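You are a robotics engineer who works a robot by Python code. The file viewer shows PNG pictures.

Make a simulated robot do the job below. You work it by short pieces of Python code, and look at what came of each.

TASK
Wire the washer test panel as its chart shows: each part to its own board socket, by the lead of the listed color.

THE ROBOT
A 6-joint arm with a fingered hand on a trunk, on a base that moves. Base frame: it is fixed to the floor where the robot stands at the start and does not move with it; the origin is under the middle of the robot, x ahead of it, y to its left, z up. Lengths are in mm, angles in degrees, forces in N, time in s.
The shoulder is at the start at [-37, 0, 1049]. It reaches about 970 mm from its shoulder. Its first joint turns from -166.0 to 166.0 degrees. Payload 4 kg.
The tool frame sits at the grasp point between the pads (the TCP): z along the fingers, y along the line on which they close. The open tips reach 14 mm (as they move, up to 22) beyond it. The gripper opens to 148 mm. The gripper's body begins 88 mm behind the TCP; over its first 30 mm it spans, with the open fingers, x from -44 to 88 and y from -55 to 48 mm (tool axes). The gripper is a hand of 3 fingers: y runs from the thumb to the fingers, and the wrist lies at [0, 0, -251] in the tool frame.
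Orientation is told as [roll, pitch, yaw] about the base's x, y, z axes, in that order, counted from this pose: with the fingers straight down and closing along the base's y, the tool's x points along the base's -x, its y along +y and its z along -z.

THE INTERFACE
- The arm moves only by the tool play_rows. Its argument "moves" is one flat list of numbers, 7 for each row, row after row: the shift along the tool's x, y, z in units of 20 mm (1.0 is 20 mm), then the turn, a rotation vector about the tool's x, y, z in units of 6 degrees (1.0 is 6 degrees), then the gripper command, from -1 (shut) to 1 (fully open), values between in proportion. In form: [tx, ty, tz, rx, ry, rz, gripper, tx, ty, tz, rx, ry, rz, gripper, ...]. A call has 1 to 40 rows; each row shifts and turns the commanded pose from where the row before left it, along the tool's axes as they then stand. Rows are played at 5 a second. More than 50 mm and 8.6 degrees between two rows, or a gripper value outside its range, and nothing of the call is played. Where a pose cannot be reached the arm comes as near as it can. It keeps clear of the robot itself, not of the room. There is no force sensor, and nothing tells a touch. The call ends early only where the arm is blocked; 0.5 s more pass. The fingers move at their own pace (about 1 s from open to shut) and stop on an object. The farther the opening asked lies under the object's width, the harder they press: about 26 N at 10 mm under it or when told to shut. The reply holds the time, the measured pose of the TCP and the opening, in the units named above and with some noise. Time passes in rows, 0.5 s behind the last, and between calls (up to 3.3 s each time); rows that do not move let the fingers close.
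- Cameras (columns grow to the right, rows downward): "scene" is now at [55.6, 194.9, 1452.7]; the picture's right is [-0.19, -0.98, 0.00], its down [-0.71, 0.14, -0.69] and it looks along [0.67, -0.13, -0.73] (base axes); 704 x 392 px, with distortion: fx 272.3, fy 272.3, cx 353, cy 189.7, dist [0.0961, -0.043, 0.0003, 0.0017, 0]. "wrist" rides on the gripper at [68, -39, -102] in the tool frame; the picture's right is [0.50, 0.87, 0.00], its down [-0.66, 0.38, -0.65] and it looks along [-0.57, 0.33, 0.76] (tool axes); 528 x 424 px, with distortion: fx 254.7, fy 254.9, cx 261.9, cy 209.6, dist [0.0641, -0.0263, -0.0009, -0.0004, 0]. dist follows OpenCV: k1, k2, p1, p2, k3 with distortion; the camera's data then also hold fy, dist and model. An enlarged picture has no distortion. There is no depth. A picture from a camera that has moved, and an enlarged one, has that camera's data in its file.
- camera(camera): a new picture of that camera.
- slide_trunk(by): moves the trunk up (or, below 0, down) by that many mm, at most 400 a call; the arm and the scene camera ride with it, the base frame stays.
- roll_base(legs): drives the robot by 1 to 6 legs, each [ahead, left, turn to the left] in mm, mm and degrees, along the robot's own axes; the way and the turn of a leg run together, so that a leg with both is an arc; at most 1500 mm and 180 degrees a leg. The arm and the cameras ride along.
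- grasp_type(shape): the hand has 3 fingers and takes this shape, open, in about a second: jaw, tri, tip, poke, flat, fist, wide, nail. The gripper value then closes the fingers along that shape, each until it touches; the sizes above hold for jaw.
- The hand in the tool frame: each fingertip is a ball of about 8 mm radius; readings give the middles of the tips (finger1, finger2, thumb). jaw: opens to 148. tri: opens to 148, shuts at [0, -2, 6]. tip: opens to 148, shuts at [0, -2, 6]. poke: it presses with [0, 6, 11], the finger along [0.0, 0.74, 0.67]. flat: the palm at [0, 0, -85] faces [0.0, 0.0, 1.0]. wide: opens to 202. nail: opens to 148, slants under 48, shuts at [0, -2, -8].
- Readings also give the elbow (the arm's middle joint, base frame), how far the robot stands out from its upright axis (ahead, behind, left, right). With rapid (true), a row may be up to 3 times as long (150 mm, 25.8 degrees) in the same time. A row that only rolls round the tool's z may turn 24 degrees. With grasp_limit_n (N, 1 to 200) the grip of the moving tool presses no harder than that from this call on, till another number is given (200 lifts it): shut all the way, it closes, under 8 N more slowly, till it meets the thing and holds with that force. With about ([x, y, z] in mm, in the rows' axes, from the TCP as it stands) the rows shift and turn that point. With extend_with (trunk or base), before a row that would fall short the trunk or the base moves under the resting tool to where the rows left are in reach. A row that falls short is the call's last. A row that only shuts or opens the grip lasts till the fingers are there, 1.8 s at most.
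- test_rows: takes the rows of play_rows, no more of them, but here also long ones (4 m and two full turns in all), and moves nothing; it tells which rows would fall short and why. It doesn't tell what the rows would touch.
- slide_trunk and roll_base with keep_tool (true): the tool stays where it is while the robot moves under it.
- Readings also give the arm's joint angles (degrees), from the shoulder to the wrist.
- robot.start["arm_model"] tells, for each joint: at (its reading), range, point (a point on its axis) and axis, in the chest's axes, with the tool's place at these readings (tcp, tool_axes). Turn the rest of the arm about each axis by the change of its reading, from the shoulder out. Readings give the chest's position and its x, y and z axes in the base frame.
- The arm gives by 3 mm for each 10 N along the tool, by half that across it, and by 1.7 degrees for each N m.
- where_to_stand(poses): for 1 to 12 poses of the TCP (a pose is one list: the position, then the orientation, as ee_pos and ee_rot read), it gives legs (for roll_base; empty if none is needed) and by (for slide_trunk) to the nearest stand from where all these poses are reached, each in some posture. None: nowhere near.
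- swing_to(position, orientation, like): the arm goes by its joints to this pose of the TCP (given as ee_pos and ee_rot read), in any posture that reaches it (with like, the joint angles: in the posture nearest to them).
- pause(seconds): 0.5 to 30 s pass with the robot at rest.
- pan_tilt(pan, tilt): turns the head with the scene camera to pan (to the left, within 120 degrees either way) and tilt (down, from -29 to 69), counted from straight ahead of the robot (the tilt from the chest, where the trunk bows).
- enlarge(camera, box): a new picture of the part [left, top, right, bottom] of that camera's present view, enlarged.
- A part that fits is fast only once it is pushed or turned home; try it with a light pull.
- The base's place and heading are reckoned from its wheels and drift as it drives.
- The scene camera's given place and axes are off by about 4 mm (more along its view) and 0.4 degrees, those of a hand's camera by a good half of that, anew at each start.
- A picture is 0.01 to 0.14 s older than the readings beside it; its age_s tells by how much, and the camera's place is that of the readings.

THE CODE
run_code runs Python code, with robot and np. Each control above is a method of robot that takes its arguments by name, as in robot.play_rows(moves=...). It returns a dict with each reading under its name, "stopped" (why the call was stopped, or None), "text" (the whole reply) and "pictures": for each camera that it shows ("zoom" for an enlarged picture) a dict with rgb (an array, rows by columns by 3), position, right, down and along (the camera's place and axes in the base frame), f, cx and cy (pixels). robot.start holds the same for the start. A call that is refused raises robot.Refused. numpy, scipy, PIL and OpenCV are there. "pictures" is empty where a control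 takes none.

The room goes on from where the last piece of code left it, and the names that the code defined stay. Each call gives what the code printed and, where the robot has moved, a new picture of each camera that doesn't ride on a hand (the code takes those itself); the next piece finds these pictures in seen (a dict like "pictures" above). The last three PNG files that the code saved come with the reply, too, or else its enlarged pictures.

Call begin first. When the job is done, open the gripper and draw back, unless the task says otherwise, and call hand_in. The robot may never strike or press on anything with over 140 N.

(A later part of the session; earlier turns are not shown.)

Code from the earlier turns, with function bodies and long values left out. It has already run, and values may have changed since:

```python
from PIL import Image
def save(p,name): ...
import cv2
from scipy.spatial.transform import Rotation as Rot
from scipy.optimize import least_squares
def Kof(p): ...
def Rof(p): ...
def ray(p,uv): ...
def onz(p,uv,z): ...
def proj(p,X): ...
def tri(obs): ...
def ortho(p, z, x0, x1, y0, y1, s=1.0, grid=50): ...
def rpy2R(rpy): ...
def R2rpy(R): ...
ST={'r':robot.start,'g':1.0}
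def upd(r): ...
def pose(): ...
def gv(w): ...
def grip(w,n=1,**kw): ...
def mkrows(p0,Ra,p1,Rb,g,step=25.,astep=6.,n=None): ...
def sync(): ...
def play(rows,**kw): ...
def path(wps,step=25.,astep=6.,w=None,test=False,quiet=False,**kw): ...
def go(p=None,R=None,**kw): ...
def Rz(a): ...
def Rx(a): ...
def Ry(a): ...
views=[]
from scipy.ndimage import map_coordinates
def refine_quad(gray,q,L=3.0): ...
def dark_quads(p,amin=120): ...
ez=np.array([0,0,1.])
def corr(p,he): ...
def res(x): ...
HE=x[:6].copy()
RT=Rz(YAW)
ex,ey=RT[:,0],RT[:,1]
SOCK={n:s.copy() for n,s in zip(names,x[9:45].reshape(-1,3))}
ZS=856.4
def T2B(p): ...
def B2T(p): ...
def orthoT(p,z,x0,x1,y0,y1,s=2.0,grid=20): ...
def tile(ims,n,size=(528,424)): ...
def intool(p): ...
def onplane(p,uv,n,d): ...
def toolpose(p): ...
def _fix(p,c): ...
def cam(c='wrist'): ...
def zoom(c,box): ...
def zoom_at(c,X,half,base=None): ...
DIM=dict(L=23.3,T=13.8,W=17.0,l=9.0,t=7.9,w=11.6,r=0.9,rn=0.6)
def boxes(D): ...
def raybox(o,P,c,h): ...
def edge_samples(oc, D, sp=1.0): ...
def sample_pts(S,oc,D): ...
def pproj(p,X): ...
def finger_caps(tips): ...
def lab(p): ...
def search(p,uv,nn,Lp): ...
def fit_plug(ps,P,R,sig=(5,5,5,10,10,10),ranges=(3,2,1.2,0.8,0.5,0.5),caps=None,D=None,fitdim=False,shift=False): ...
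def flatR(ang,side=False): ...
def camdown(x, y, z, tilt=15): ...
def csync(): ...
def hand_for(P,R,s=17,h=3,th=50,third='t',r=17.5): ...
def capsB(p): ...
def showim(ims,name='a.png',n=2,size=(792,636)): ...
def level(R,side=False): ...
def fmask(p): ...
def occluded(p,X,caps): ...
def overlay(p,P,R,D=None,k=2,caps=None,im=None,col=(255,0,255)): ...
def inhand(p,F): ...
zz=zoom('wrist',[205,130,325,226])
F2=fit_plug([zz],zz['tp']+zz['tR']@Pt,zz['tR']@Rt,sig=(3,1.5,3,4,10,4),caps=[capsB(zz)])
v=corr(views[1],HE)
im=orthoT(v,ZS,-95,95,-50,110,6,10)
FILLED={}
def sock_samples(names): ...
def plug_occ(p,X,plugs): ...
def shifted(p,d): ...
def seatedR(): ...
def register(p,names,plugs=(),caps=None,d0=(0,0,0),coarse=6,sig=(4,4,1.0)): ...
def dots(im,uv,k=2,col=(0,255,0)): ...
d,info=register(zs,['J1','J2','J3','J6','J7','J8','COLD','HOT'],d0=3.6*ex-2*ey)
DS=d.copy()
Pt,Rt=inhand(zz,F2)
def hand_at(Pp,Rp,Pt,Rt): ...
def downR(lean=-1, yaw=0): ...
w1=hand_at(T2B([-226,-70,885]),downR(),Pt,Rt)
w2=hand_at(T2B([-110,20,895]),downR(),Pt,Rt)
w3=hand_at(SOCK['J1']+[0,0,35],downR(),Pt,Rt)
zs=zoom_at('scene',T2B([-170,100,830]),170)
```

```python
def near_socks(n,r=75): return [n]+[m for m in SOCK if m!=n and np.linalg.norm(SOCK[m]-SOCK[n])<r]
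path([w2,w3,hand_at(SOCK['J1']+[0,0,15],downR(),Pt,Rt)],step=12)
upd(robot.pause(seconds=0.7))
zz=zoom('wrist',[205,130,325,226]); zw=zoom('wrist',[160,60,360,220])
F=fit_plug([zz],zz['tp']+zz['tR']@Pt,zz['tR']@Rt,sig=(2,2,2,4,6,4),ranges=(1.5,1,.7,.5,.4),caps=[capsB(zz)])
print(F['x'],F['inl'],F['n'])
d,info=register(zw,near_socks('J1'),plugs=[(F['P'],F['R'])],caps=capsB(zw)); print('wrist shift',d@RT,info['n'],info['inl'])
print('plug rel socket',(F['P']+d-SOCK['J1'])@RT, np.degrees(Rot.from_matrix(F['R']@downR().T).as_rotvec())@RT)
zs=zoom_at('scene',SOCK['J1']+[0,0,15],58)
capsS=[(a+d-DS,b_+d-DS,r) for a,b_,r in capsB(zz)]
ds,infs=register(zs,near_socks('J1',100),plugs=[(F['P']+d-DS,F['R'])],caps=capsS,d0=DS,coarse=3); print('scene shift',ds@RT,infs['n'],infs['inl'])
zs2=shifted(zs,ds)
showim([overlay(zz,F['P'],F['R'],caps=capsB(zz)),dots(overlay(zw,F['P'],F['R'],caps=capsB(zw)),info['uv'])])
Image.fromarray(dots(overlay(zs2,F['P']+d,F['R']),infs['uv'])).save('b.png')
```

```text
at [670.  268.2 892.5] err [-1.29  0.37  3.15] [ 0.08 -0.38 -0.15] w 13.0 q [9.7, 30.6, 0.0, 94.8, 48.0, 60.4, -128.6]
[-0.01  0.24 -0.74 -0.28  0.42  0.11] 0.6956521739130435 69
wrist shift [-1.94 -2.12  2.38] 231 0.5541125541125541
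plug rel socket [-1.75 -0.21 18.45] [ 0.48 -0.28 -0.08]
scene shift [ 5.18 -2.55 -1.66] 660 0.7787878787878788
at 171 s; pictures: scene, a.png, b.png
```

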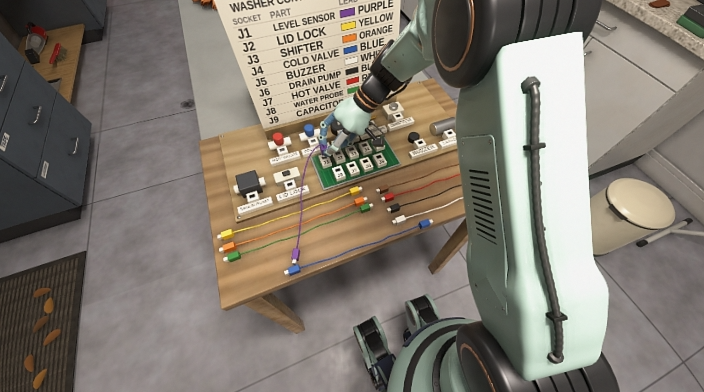

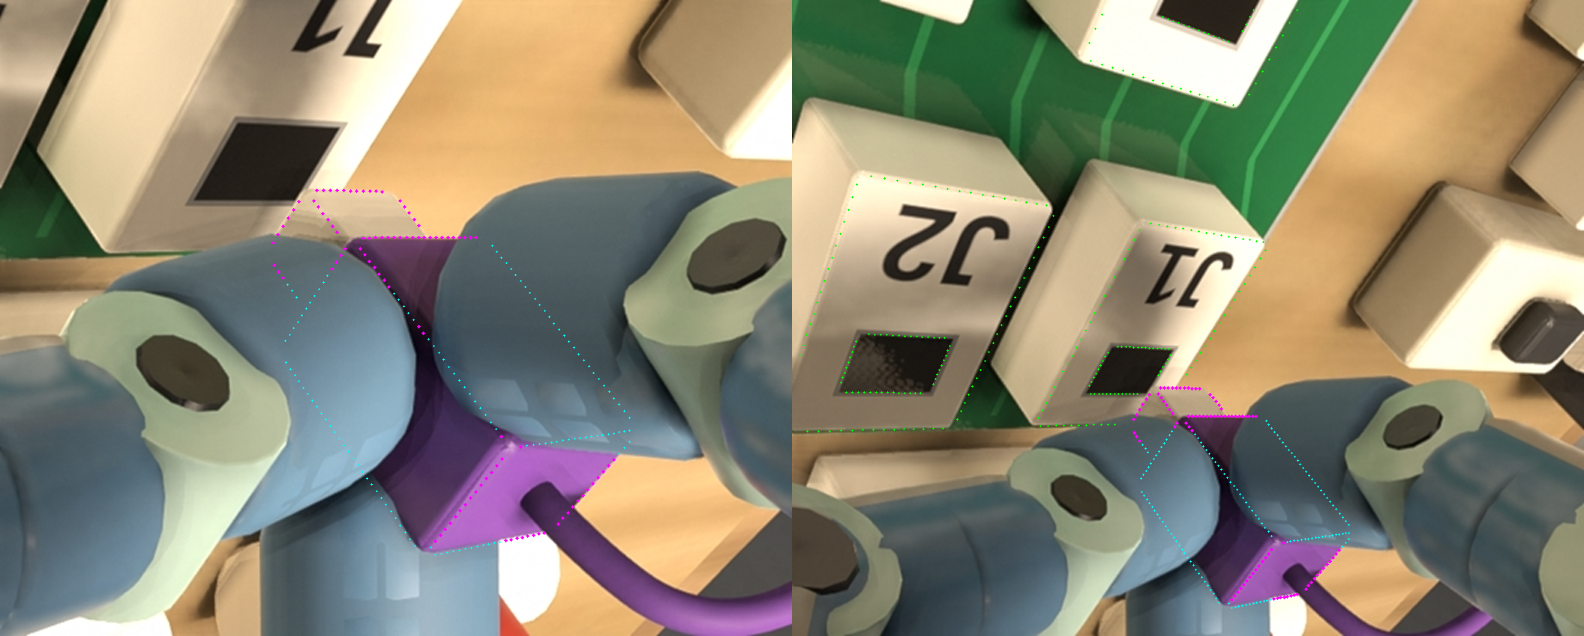

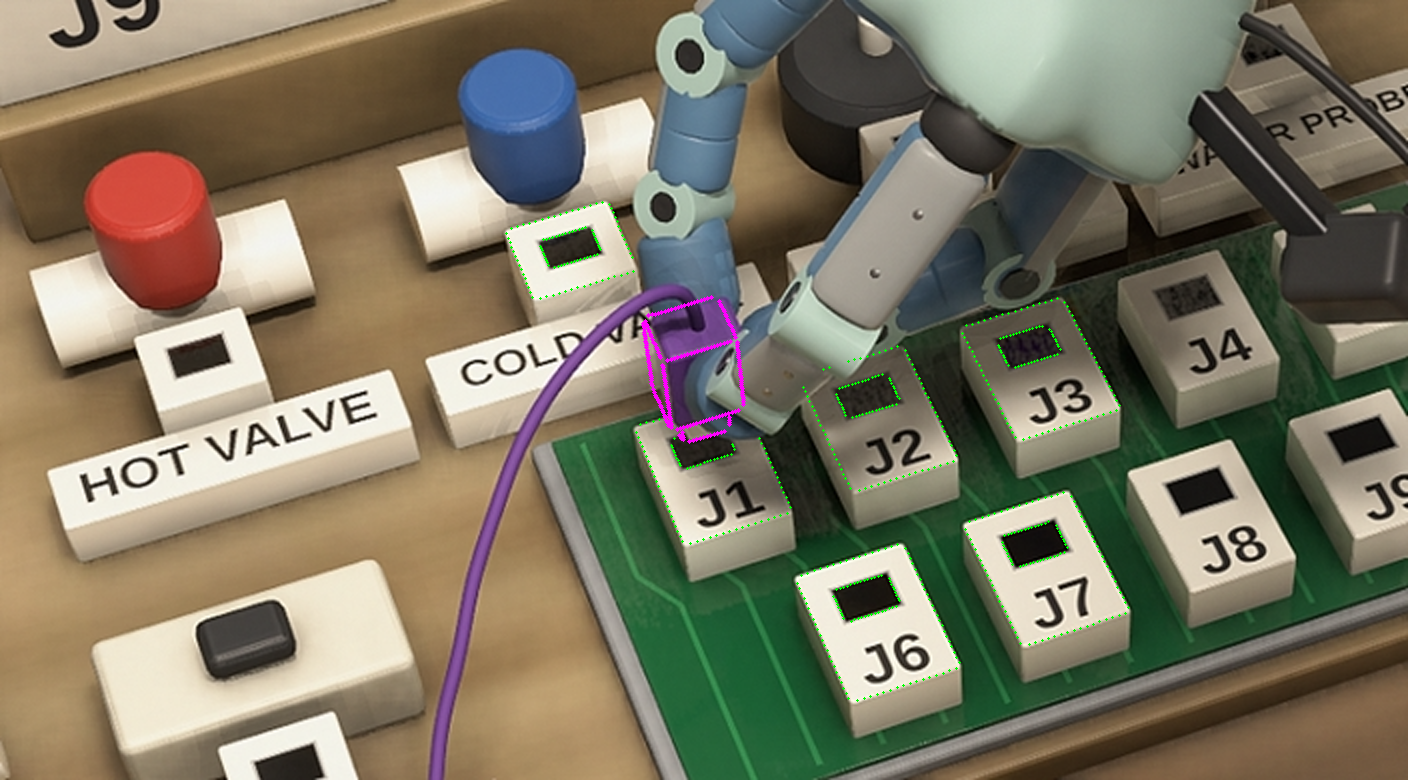

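```python
za=zoom('wrist',[60,0,330,217])
qs=dark_quads(za); ob=[]
for q in qs:
    Pq=np.array([onz(za,u,ZS) for u in q]); c=Pq.mean(0); n=min(SOCK,key=lambda m:np.linalg.norm(SOCK[m]-c))
    if np.linalg.norm(SOCK[n]-c)<8:
        print(n,(c-SOCK[n])@RT,np.abs((Pq-c)@RT).mean(0)); ob.append((n,q,np.sign((Pq-c)@RT)))
def f(x):
    p=shifted(za,RT@x[:3]); Rn=Rot.from_rotvec(np.radians(RT@x[3:6])).as_matrix()@Rof(za).T; p['right'],p['down'],p['along']=Rn.T
    return np.concatenate([(pproj(p,SOCK[n]+s[:,:1]*x[6]*ex+s[:,1:2]*x[7]*ey)-q).ravel() for n,q,s in ob]+[x[3:6]*0.5])
s_=least_squares(f,[0,0,0,0,0,0,4.6,6.4]); print(s_.x,np.abs(s_.fun).mean())
zh=zoom_at('wrist',SOCK['J2'],44)
Image.fromarray(np.hstack([orthoT(zh,ZS,-28,14,22,57,16,5),orthoT(zz,ZS,-28,14,61,96,16,5)])).save('a.png')
```

```text
J6 [ 1.41 -0.07  0.  ] [4.38 6.14 0.  ]
[ -31.92 -117.14  119.08   -0.03    0.05    0.04   10.42   14.59] 0.02544298146517684
at 171 s; pictures: a.png
```

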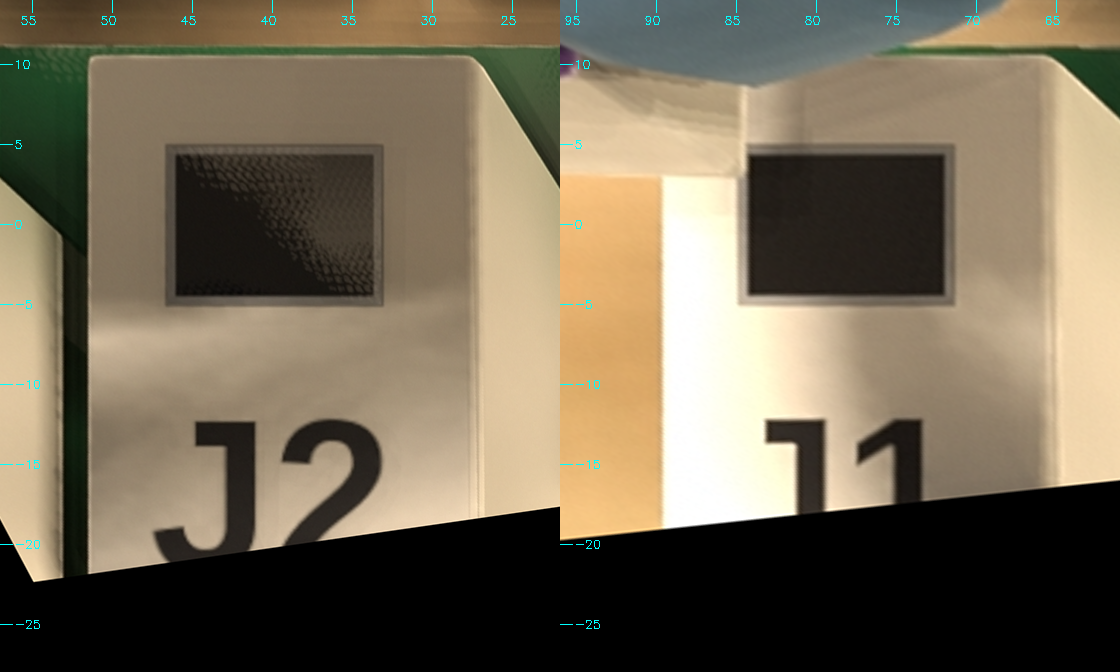

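```python
def sock_samples(names):
    X=[];N=[];K=[]
    for n in names:
        c=SOCK[n]; lo=-24.8 if n[0]=='J' else -12.6; hi=11.1 if n[0]=='J' else 10.8
        for (x0,x1,y0,y1,k) in ((-4.56,4.56,-6.37,6.37,0),(lo+0.3,hi-0.3,-12.35,12.35,1)):
            if k==0 and n in FILLED: continue
            sp=0.6 if k==0 else 2.0; c2=c-ez*(0.4 if k else 0)
            for y in np.arange(y0+1.2,y1-1.1,sp):
                X+=[c2+x0*ex+y*ey,c2+x1*ex+y*ey];N+=[-ex,ex];K+=[k,k]
            for x_ in np.arange(x0+1.2,x1-1.1,sp):
                X+=[c2+x_*ex+y0*ey,c2+x_*ex+y1*ey];N+=[-ey,ey];K+=[k,k]
    return np.array(X),np.array(N),np.array(K)
def xform(p,x,c):
    Q=Rot.from_rotvec(np.radians(x[3:6])).as_matrix(); q=dict(p)
    q['position']=c+Q@(np.array(p['position'])-c)+x[:3]
    for k in('right','down','along'): q[k]=Q@np.array(p[k])
    if 'tp' in p: q['tp']=c+Q@(p['tp']-c)+x[:3]; q['tR']=Q@p['tR']
    return q
def register(ps,names,plugs=(),caps=None,d0=(0,0,0),coarse=6,sig=(4,4,2.5,.25,.25,.25)):
    X,N,K=sock_samples(names); x=np.array([*d0,0,0,0],float); x0=x.copy(); c=SOCK[names[0]]; pol=np.where(K==0,1.,-1.)
    for p in ps: lab(p)
    def vis(p,x):
        H,W=p['rgb'].shape[:2]; q=xform(p,x,c); uv=pproj(q,X); ok=(uv[:,0]>4)&(uv[:,0]<W-5)&(uv[:,1]>4)&(uv[:,1]<H-5)&((X-q['position'])@q['along']>10)
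        ok&=~plug_occ(p,X-x[:3],plugs)&~plug_occ(q,X,[(SOCK[n],seatedR()) for n in FILLED])
        if caps is not None: ok&=~occluded(p,X-x[:3],caps)
        T=np.cross(ez,N); t=pproj(q,X+0.1*T)-uv; t/=np.linalg.norm(t,axis=1)[:,None]; nn=np.stack([-t[:,1],t[:,0]],1)
        nn*=np.sign(((pproj(q,X+0.1*N)-uv)*nn).sum(1))[:,None]
        return ok,uv,nn
    def samp(p,xy): return map_coordinates(p['lab'][...,0],[xy[...,1],xy[...,0]],order=1,mode='nearest')
    if coarse:
        p=ps[0]; sc=p['f']/np.linalg.norm(c-p['position']); ok,uv,nn=vis(p,x); best=None; e=max(1.5,0.7*sc)
        vr=(c-p['position']); vr=vr/-vr[2]
        for dz in((-3,-1.5,0,1.5,3) if sig[2]>2 else (0,)):
          for dx in np.arange(-coarse,coarse+.1,0.6):
            for dy in np.arange(-coarse,coarse+.1,0.6):
                dd=x0[:3]+dx*ex+dy*ey-dz*vr; u=pproj(shifted(p,dd),X[ok]); s=(np.clip(pol[ok]*(samp(p,u+e*nn[ok])-samp(p,u-e*nn[ok])),-10,50)*np.where(K[ok]==0,1,.7)).sum()*(1-0.004*abs(dz))
                if best is None or s>best[0]: best=(s,dd)
        x[:3]=best[1]
    for rg in (1.2,0.8,0.6,0.4,0.4):
        data=[]
        for p in ps:
            sc=p['f']/np.linalg.norm(c-p['position']); ok,uv,nn=vis(p,x)
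            if ok.sum()<3: continue
            Lp=max(2.5,rg*sc); ss=np.arange(-Lp,Lp+.01,0.5)
            pr=samp(p,uv[ok][:,None]+ss[None,:,None]*nn[ok][:,None]); g=np.gradient(pr,axis=1)*2*pol[ok][:,None]
            g2=np.maximum(g,0)**3; s=(g2@ss)/np.maximum(g2.sum(1),1e-6); gm=g.max(1); wt=np.clip(gm/10,0,1)*np.where(K[ok]==0,1,0.3)*(gm>2)
            data.append((p,X[ok],uv[ok]+s[:,None]*nn[ok],nn[ok],wt,sc,K[ok]))
        def f(x,raw=False):
            o=[]
            for p,X2,tg,n2,wt,sc,k in data:
                e=((pproj(xform(p,x,c),X2)-tg)*n2).sum(1)/sc
                o.append(e[(wt>0.3)&(k==0)] if raw else wt*np.sign(e)*np.sqrt(np.log1p((e/0.2)**2))*0.8)
            return np.concatenate(o) if raw else np.concatenate(o+[(x-x0)/np.array(sig)])
        x=least_squares(f,x).x
    e=f(x,True)
    return x,dict(n=len(e),inl=float(np.mean(np.abs(e)<0.2)) if len(e) else 0,X=X,K=K,ok=[vis(p,x)[0] for p in ps])
def fit_plug(ps,P,R,sig=(5,5,5,10,10,10),ranges=(3,2,1.2,0.8,0.5,0.5),caps=None,slide=None,wts=None,Pp=None):
    # slide: per picture, sigma of a free shift along its line of sight
    P0,R00=np.array(P,float),R.copy(); x=np.zeros(6+len(ps)); slide=np.array(slide or [1e-3]*len(ps)); wts=wts or [1]*len(ps)
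    vr=np.array([(P0-p['position'])/np.linalg.norm(P0-p['position']) for p in ps]); Dd=DIM
    def un(x): return P0+R00@x[:3],R00@Rot.from_rotvec(np.radians(x[3:6])).as_matrix(),vr*(x[6:]*slide)[:,None]
    for rg in ranges:
        P,R,sh=un(x); data=[]
        for i,p in enumerate(ps):
            oc=(p['position']-P-sh[i])@R; S=edge_samples(oc,Dd,0.7); Q,Dv=sample_pts(S,oc,Dd); X=P+sh[i]+Q@R.T
            uv=pproj(p,X); t=pproj(p,X+Dv@R.T*0.1)-uv; t/=np.linalg.norm(t,axis=1)[:,None]; nn=np.stack([-t[:,1],t[:,0]],1)
            H,W=p['rgb'].shape[:2]; ok=(uv[:,0]>3)&(uv[:,0]<W-4)&(uv[:,1]>3)&(uv[:,1]<H-4)
            if caps is not None and caps[i] is not None: ok&=~occluded(p,X,caps[i])
            S,uv,nn=S[ok],uv[ok],nn[ok]; sc=p['f']/np.linalg.norm(oc)
            if len(S)==0: continue
            s,g=search(p,uv,nn,max(2.5,rg*sc)); wt=np.clip(g/7,0,1)*np.where(S[:,5]>0,0.35,1)*(g>1.2)*wts[i]
            data.append((i,S,uv+s[:,None]*nn,nn,wt,sc))
        def f(x,raw=False):
            P,R,sh=un(x); o=[]
            for i,S,tg,nn,wt,sc in data:
                p=ps[i]; oc=(p['position']-P-sh[i])@R; Q,_=sample_pts(S,oc,Dd)
                e=((pproj(p,P+sh[i]+Q@R.T)-tg)*nn).sum(1)/sc
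                if raw: o.append(np.where(wt>0.1,e,9))
                else:
                    c=max(0.12,rg*0.25,0.5/sc); o.append(wt*np.sign(e)*np.sqrt(np.log1p((e/c)**2))*c/0.25)
            if raw: return o
            return np.concatenate(o+[x[:6]/np.array(sig),x[6:]])
        x=least_squares(f,x,max_nfev=25).x
    P,R,sh=un(x); e=f(x,True)
    return dict(P=P,R=R,sh=sh,n=[len(a) for a in e],inl=[round(float(np.mean(np.abs(a)<0.25)),2) for a in e],x=x[:6],sl=x[6:]*slide)
HOLD=dict(Pt=Pt,Rt=Rt)
def measure(n,Rtarget,scene=True,show=True,name='a.png',coarse=5,ranges=(1.5,1,.7,.5,.4)):
    c=SOCK[n]; b=cam(); Pt,Rt=HOLD['Pt'],HOLD['Rt']
    ctr=b['tp']+b['tR']@(Pt-Rt[:,0]*4)
    zz=zoom_at('wrist',ctr,58,b); zw=zoom('wrist',[130,0,400,217]); caps=capsB(zz)
    F=fit_plug([zz],zz['tp']+zz['tR']@Pt,zz['tR']@Rt,sig=(2,1,2,4,6,4),ranges=ranges,caps=[caps])
    xw,iw=register([zw,zz],near_socks(n,100),plugs=[(F['P'],F['R'])],caps=caps,coarse=coarse,d0=ST.get('dw',np.zeros(3)))
    ST['dw']=xw[:3].copy()
    z2=xform(zz,xw,c); zw2=xform(zw,xw,c); Pt1,Rt1=inhand(zz,F); P1,R1=z2['tp']+z2['tR']@Pt1,z2['tR']@Rt1; caps2=capsB(z2)
    ang=lambda R:np.degrees(Rot.from_matrix(R@Rtarget.T).as_rotvec())@RT
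    print(f"wrist: reg {xw[:3]@RT} {xw[3:]} n{iw['n']} inl{iw['inl']:.2f} | plug dx {F['x']} {F['inl']} {F['n']}\n   rel {(P1-c)@RT} ang {ang(R1)}")
    ims=[overlay(z2,P1,R1,caps=caps2),dots(overlay(zw2,P1,R1,caps=caps2),pproj(zw2,iw['X'][iw['ok'][0]]))]
    dots(ims[0],pproj(z2,iw['X'][iw['ok'][1]]))
    P2,R2=P1,R1
    if scene:
        zs=zoom_at('scene',c+[0,0,15],58)
        xs,i_s=register([zs],near_socks(n,100),plugs=[(P1-DS,R1)],caps=[(a-DS,b_-DS,r) for a,b_,r in caps2],d0=DS,coarse=3,sig=(3,3,0.5,.05,.05,.05))
        zs2=xform(zs,xs,c)
        F2=fit_plug([z2,zs2],P1,R1,sig=(2,2,2,2,2,2),ranges=(1.2,.8,.6,.5),caps=[caps2,caps2],slide=[2.,1e-3],wts=[1,0.8])
        P2,R2=F2['P'],F2['R']
        print(f"scene: reg {xs[:3]@RT} n{i_s['n']} inl{i_s['inl']:.2f} | {F2['inl']} {F2['n']} slide {F2['sl'][0]:.2f}\n   rel {(P2-c)@RT} ang {ang(R2)}")
        im=dots(overlay(zs2,P2,R2,caps=caps2,k=4),pproj(zs2,i_s['X'][i_s['ok'][0]]),k=4); u=(pproj(zs2,(P2+[0,0,6])[None])[0]*4).astype(int)
        def crop(im): 
            im=cv2.copyMakeBorder(im,300,300,300,300,cv2.BORDER_CONSTANT); return im[u[1]+300-212:u[1]+300+212,u[0]+300-264:u[0]+300+264]
        ims+=[crop(im),crop(cv2.resize(zs['rgb'],None,fx=4,fy=4,interpolation=cv2.INTER_CUBIC))]
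    if show: showim(ims,name,size=(660,530))
    HOLD['Pt'],HOLD['Rt']=Pt1,Rt1
    HOLD['last']=dict(P=P2,R=R2,Pw=P1,Rw=R1,z=z2,raw=zz,n=n,Rtarget=Rtarget)
    return P2,R2
P2,R2=measure('J1',downR())
```

```text
wrist: reg [-2.17 -2.5   2.59] [-0.18  0.11  0.09] n289 inl0.89 | plug dx [ 0.02  0.23 -0.76  0.74 -0.92 -0.16] [0.73] [104]
   rel [-1.95 -0.52 18.63] ang [-1.02  0.12 -1.02]
scene: reg [ 5.38 -2.55 -1.93] n335 inl0.60 | [0.6, 0.53] [104, 129] slide 1.00
   rel [-2.6  -1.48 19.26] ang [ 1.26 -1.34 -0.64]
at 171 s; pictures: a.png
```

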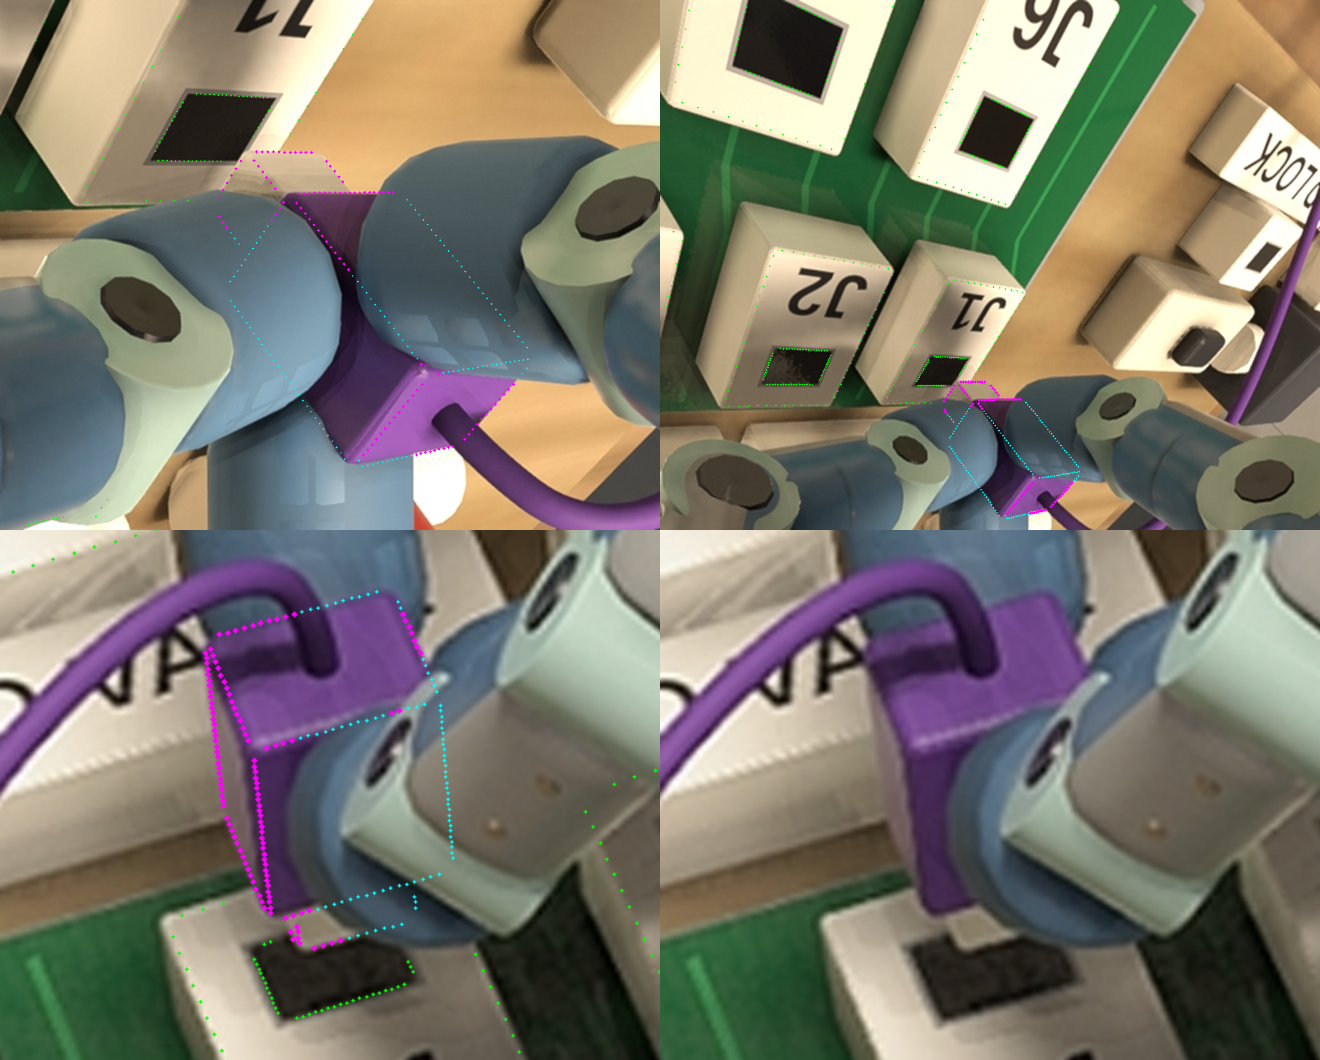

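```python
def servo(h,off=(0,0),fused=True,rot=True,step=5,settle=0.5):
    L=HOLD['last']; P,R=(L['P'],L['R']) if fused else (L['Pw'],L['Rw']); z=L['z']
    ST['cp'],ST['cR']=z['tp'].copy(),z['tR'].copy()
    Q=L['Rtarget']@R.T if rot else np.eye(3)
    tip=P+R[:,0]*DIM['l']; Pd=SOCK[L['n']]+ex*off[0]+ey*off[1]+ez*(h-DIM['l'])
    go(Pd+Q@(z['tp']-tip),Q@z['tR'],step=step,quiet=True); upd(robot.pause(seconds=settle))
servo(11.0,rot=False)
P2,R2=measure('J1',downR(),coarse=2)
```

```text
wrist: reg [-1.46 -0.48  1.59] [-0.08  0.18  0.13] n259 inl0.86 | plug dx [-0.19 -0.19  0.49 -0.16 -0.16 -0.31] [0.73] [104]
   rel [-0.21 -0.14 10.7 ] ang [-1.09  0.42 -0.83]
scene: reg [ 5.35 -2.53 -1.88] n316 inl0.65 | [0.67, 0.46] [99, 125] slide 0.06
   rel [-0.55 -0.63 10.99] ang [ 1.4  -1.18 -0.43]
at 173 s; pictures: scene, a.png
```

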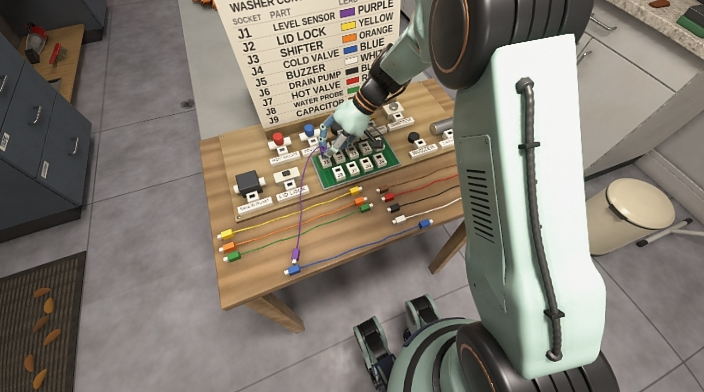

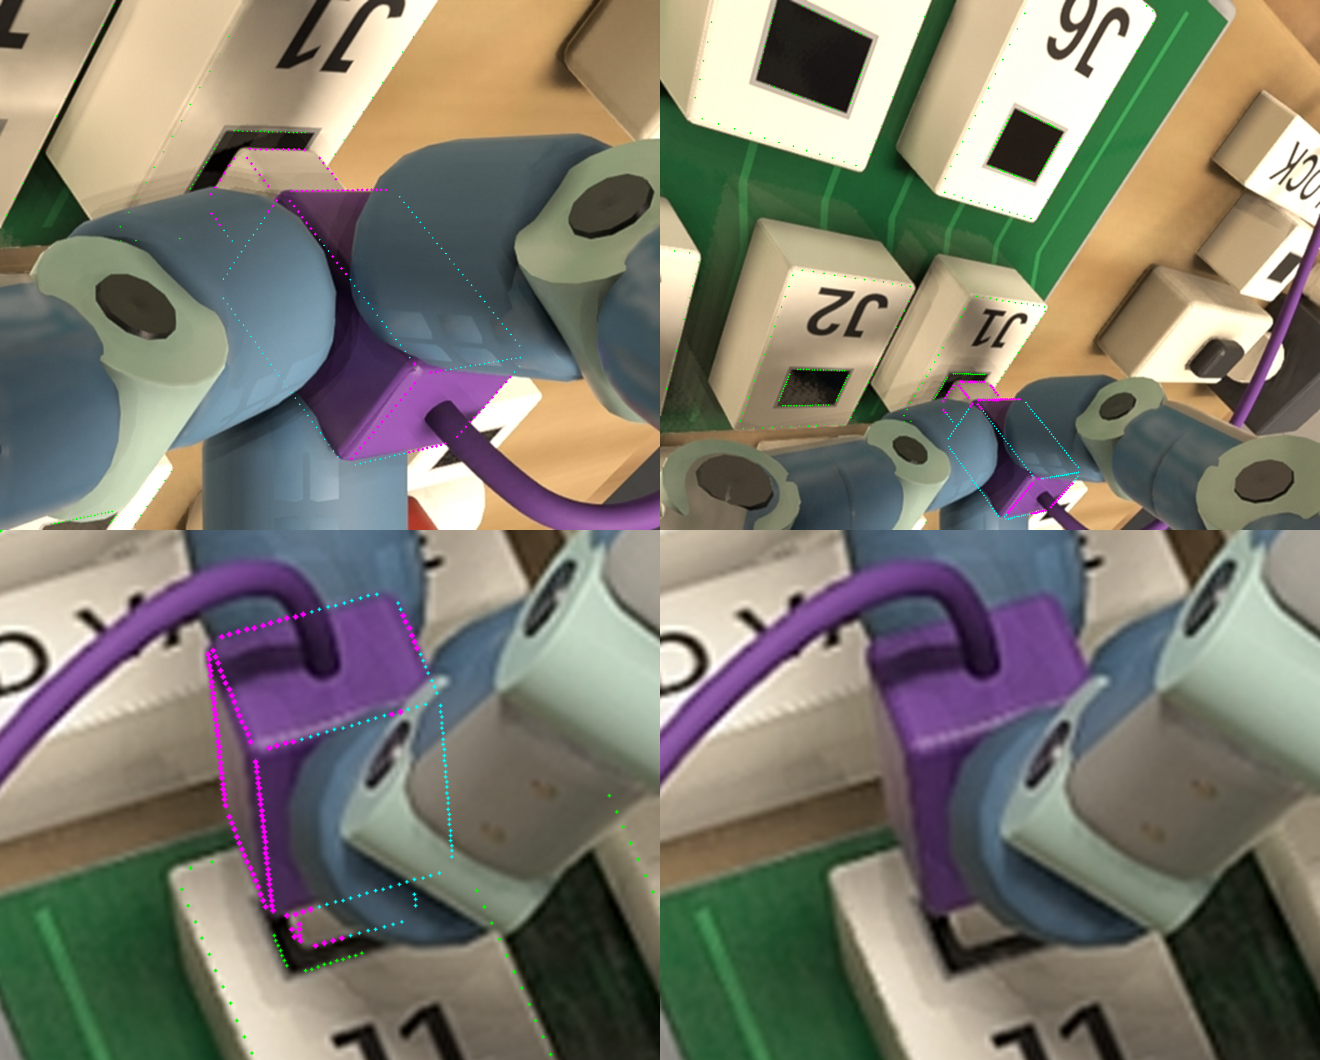

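```python
servo(6.0,rot=False,step=2)
P2,R2=measure('J1',downR(),coarse=2); print(ST['r']['fingertips'])
```

```text
wrist: reg [-2.06 -1.41  2.43] [-0.2  -0.06  0.05] n238 inl0.79 | plug dx [-0.26  0.38 -0.68 -1.14  2.39  1.46] [0.65] [101]
   rel [0.6  0.61 7.2 ] ang [ 1.27 -1.27  0.19]
scene: reg [ 5.38 -2.5  -1.77] n294 inl0.67 | [0.79, 0.53] [100, 123] slide 1.59
   rel [0.24 0.1  7.83] ang [ 2.89 -3.44 -0.23]
[[12.1, 5.0, 4.7], [-11.9, 4.8, 5.1], [-0.3, -8.1, 2.4]]
at 174 s; pictures: scene, a.png
```

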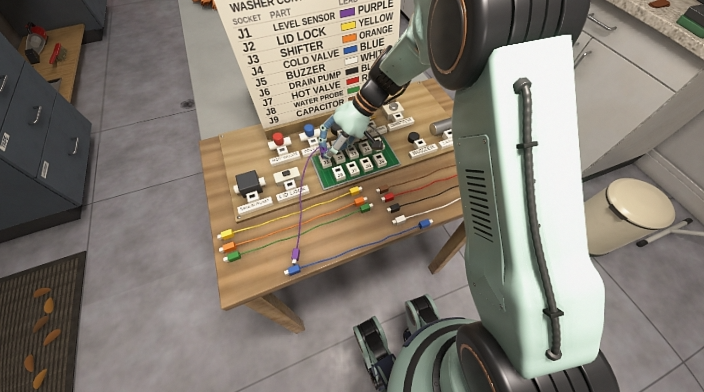

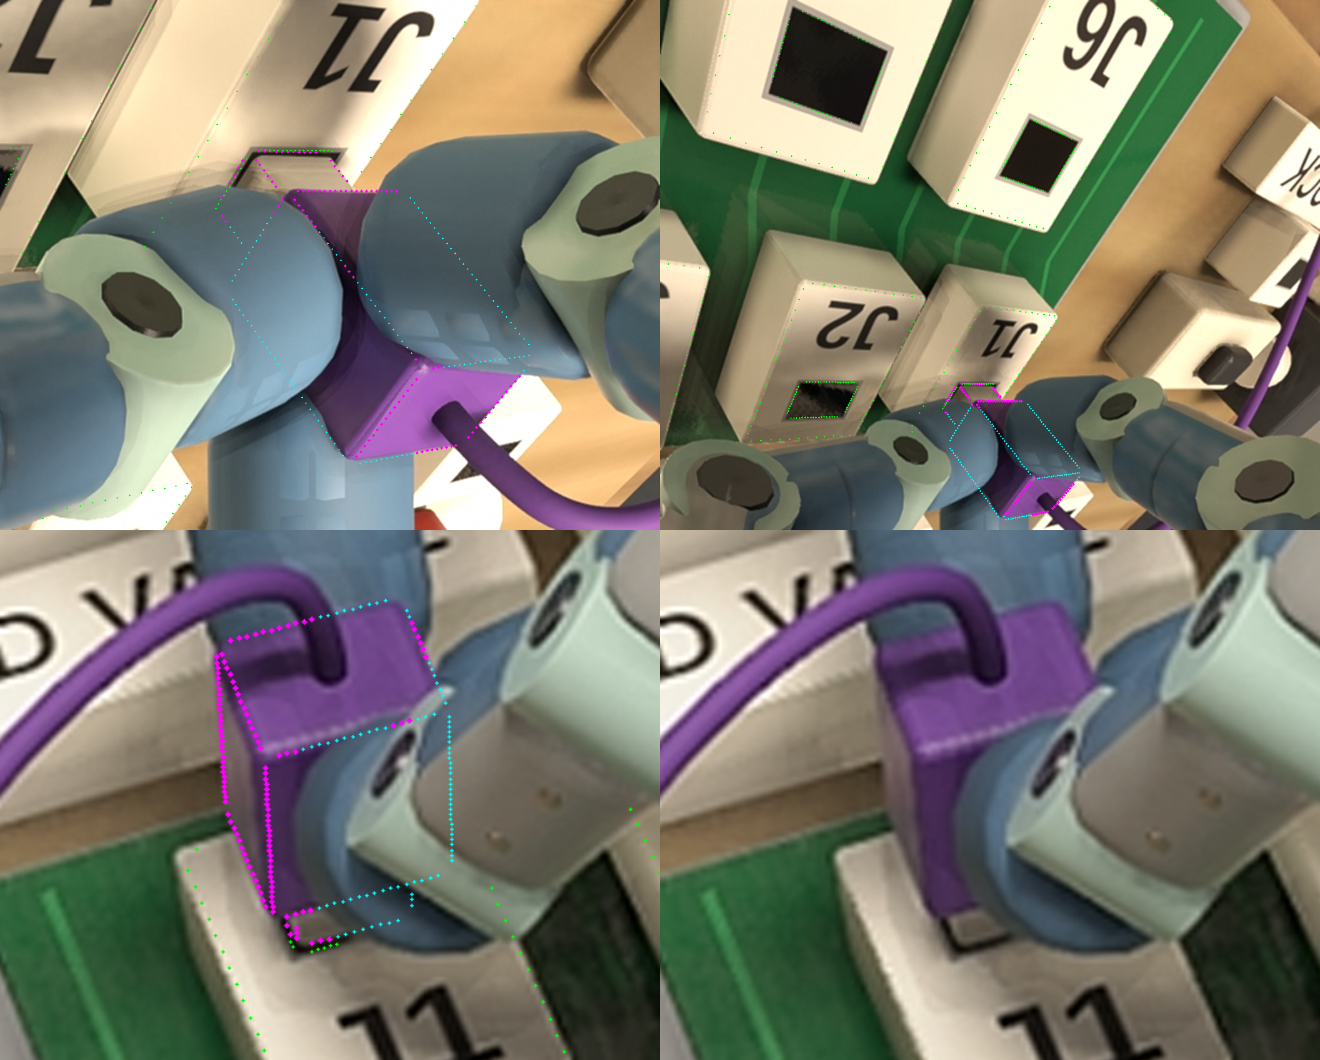

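```python
def mouth(n,s=22,name=None):
    L=HOLD['last']; zq=zoom_at('wrist',SOCK[n],44)
    for k in('position','right','down','along'): zq[k]=L['z'][k]
    c=B2T(SOCK[n]); im=orthoT(zq,ZS,c[0]-12,c[0]+12,c[1]-14,c[1]+14,s,0)
    for hx,hy,col in((4.56,6.37,(0,255,0)),(DIM['t']/2,DIM['w']/2,(255,0,255))):
        cv2.rectangle(im,(int((14-hy)*s),int((12-hx)*s)),(int((14+hy)*s),int((12+hx)*s)),col,1)
    return im,zq
im,zq=mouth('J1'); Image.fromarray(np.hstack([im,cv2.resize(zq['rgb'],(656,528))])).save('a.png')
print('hand',B2T(HOLD['last']['z']['tp']),'cmd',B2T(ST['cp']))
```

```text
hand [ -1.79  66.61 881.12] cmd [ -1.76  66.93 879.87]
at 174 s; pictures: a.png
```

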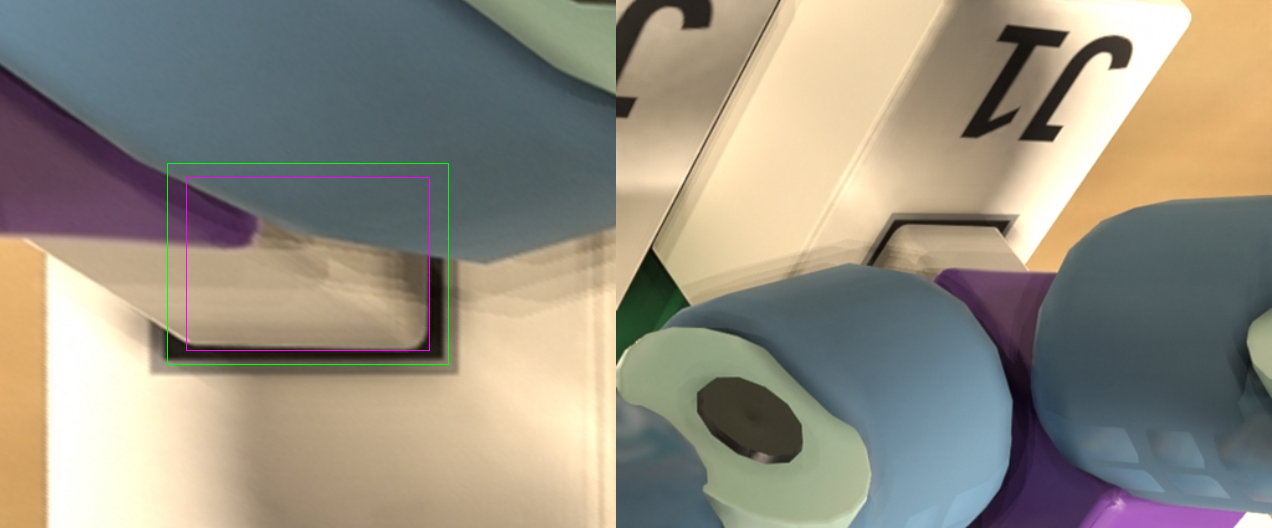

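```python
def push(dz,step=2,settle=0.5,**kw):
    go(ST['cp']-ez*dz,None,step=step,quiet=True,**kw); upd(robot.pause(seconds=settle))
push(4)
P2,R2=measure('J1',downR(),coarse=2); print(ST['r']['fingertips'])
print('hand-cmd',(HOLD['last']['z']['tp']-ST['cp'])@RT)
```

```text
wrist: reg [-1.46 -0.13  1.81] [-0.15 -0.   -0.08] n240 inl0.81 | plug dx [-0.96  0.37 -0.15  0.37  1.96  3.3 ] [0.79] [91]
   rel [0.98 0.67 5.59] ang [ 3.29 -4.63 -0.22]
scene: reg [ 5.41 -2.53 -1.85] n277 inl0.68 | [0.73, 0.5] [89, 123] slide 1.42
   rel [0.44 0.3  6.02] ang [ 3.7  -4.03 -0.12]
[[11.5, 5.2, 4.2], [-12.1, 5.5, 4.9], [-0.1, -6.9, 3.3]]
hand-cmd [-0.02 -0.41  2.65]
at 175 s; pictures: scene, a.png
```

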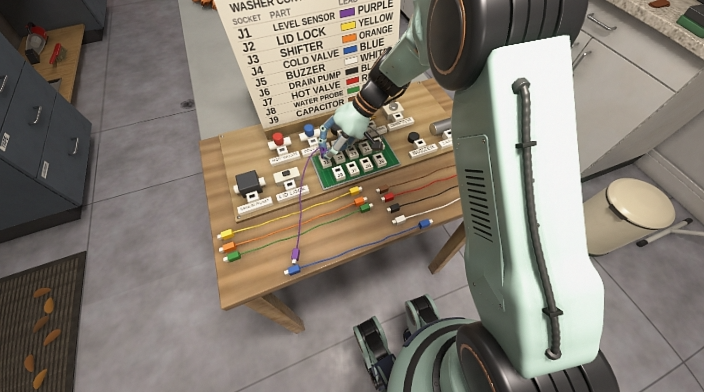

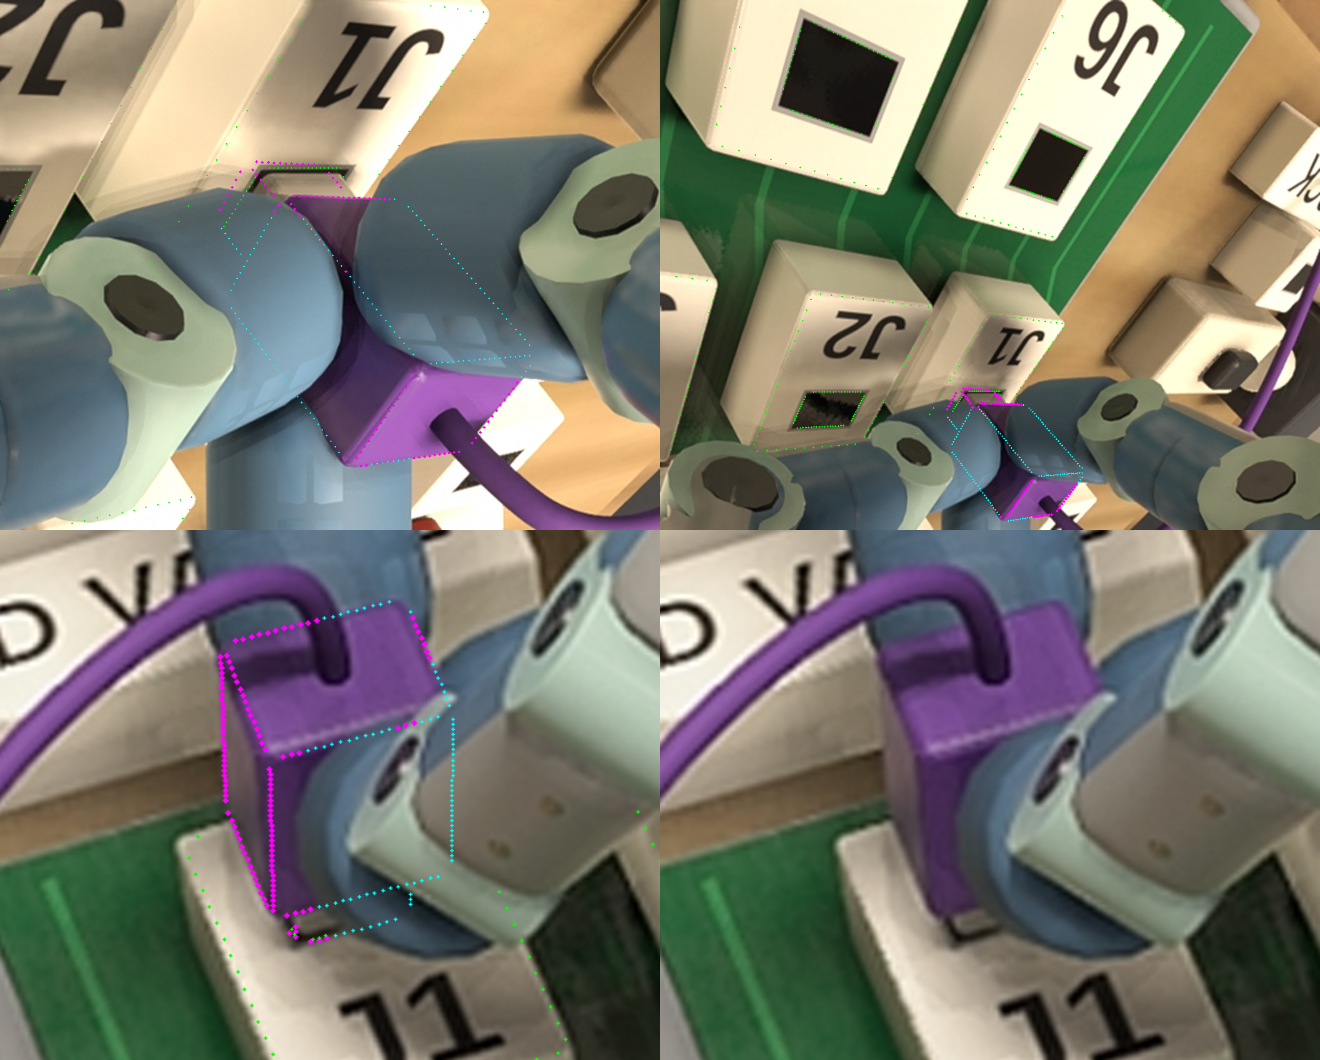

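```python
_occ2=occluded
def occluded(p,X,caps):
    bad=_occ2(p,X,caps)
    if ST.get('sock') is not None and ST.get('maskhole'):
        rel=X-SOCK[ST['sock']]+(ST['dw'] if p.get('rawframe') else 0)
        bad|=(rel[:,2]<0.4)&(np.abs(rel@ex)<9)&(np.abs(rel@ey)<11)
    return bad
_fit=fit_plug
def fit_plug(*a,**k):
    ST['maskhole']=True
    try: return _fit(*a,**k)
    finally: ST['maskhole']=False
def _fix(p,c):
    if c=='wrist':
        p=corr(p,HE); p['tp'],p['tR']=toolpose(p); p['rawframe']=True
    return p
_xf=xform
def xform(p,x,c):
    q=_xf(p,x,c); q['rawframe']=False; return q
ST['sock']='J1'
r=grip(0,3,grasp_limit_n=200); print(r['gripper_width'],r['fingertips'])
push(5)
P2,R2=measure('J1',downR(),coarse=2); print(ST['r']['fingertips'])
print('hand-cmd',(HOLD['last']['z']['tp']-ST['cp'])@RT)
```

```text
12.6 [[11.0, 4.5, 4.3], [-12.0, 5.8, 4.5], [0.5, -4.0, 0.8]]
wrist: reg [-1.64 -1.94  1.52] [-0.22  0.12  0.01] n198 inl0.92 | plug dx [-1.54 -1.49  0.21  1.19  1.51 -3.15] [0.73] [66]
   rel [-0.63 -0.4   3.78] ang [ 4.94 -1.33 -1.1 ]
scene: reg [ 5.45 -2.47 -1.9 ] n256 inl0.77 | [0.74, 0.53] [68, 116] slide 0.06
   rel [-0.49  0.01  3.64] ang [ 4.9  -0.53 -1.23]
[[11.0, 4.5, 4.3], [-10.4, 5.1, 4.0], [0.4, -3.1, 1.9]]
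hand-cmd [ 0.03 -1.21  4.42]
at 178 s; pictures: scene, a.png
```

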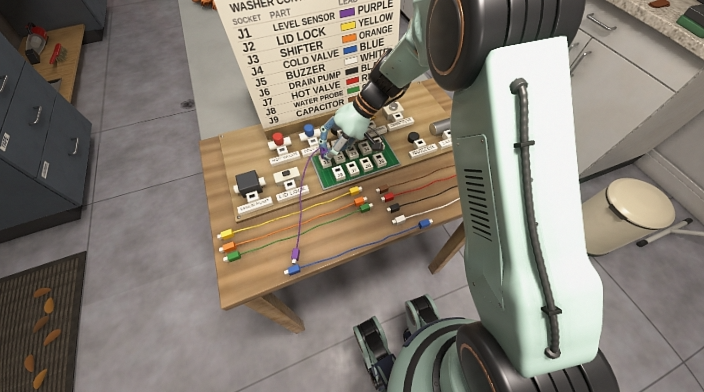

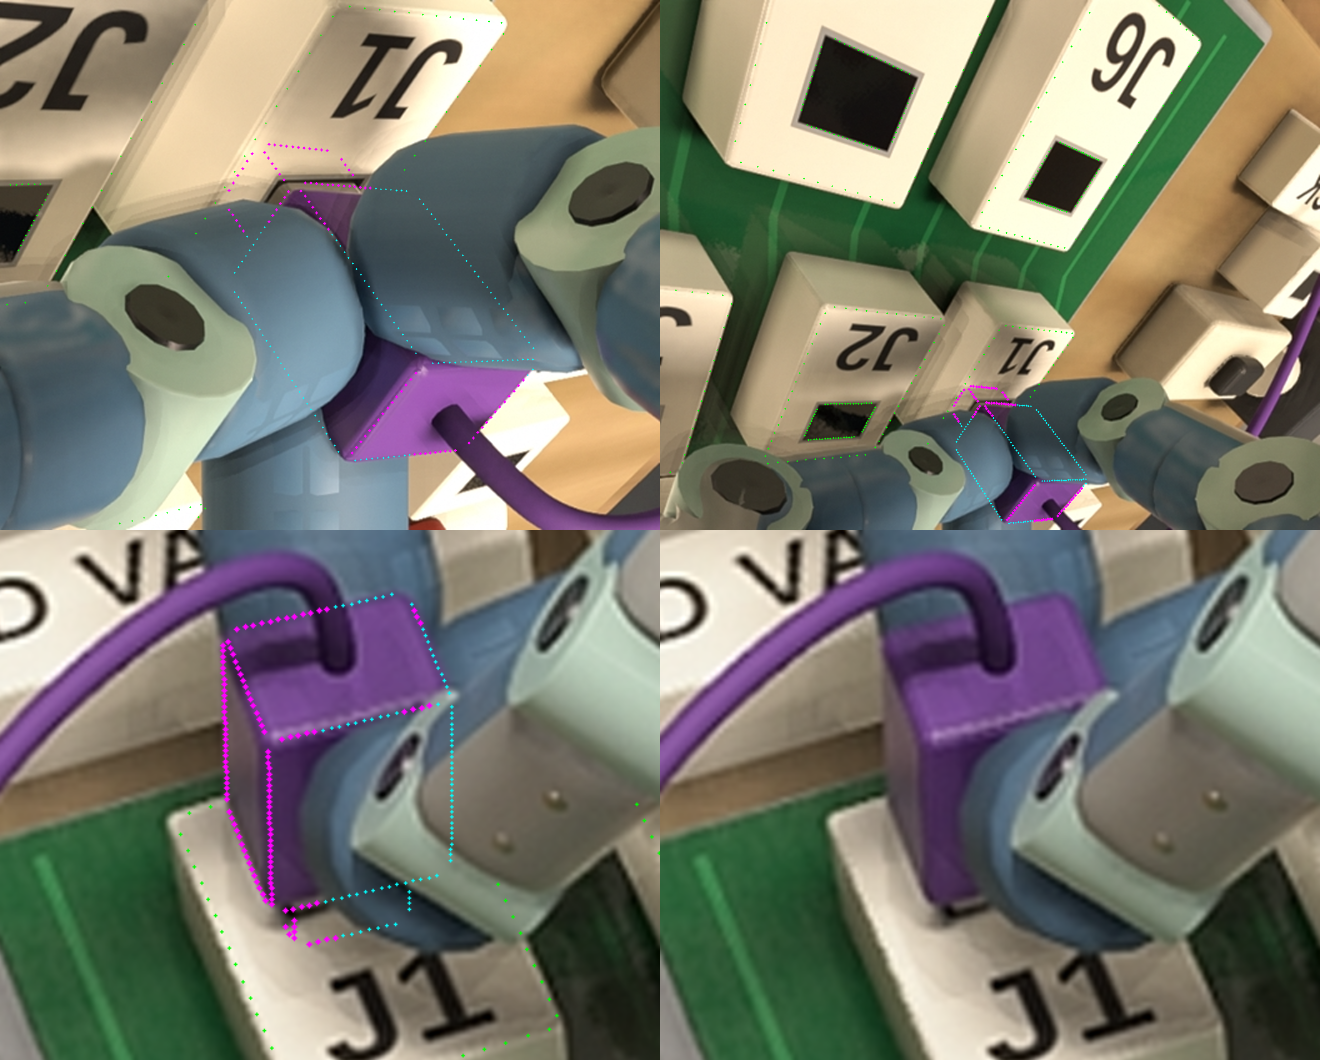

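```python
go(ST['cp']+ey*1.5,None,quiet=True); push(4)
P2,R2=measure('J1',downR(),coarse=2); print(ST['r']['fingertips'])
print('hand-cmd',(HOLD['last']['z']['tp']-ST['cp'])@RT)
```

```text
wrist: reg [-2.67 -1.54  2.6 ] [-0.43  0.01  0.02] n198 inl0.89 | plug dx [ 0.21 -0.02  0.17 -2.17 -0.01 -0.54] [0.79] [47]
   rel [-0.49  0.37  0.12] ang [ 4.68 -1.    0.98]
scene: reg [ 5.43 -2.53 -1.92] n239 inl0.77 | [0.8, 0.55] [45, 115] slide 0.24
   rel [0.07 0.46 0.03] ang [ 2.28 -1.66 -0.04]
[[11.0, 4.5, 4.3], [-11.0, 6.5, 3.6], [-0.3, -3.9, 0.5]]
hand-cmd [ 0.14 -1.72  5.04]
at 180 s; pictures: scene, a.png
```

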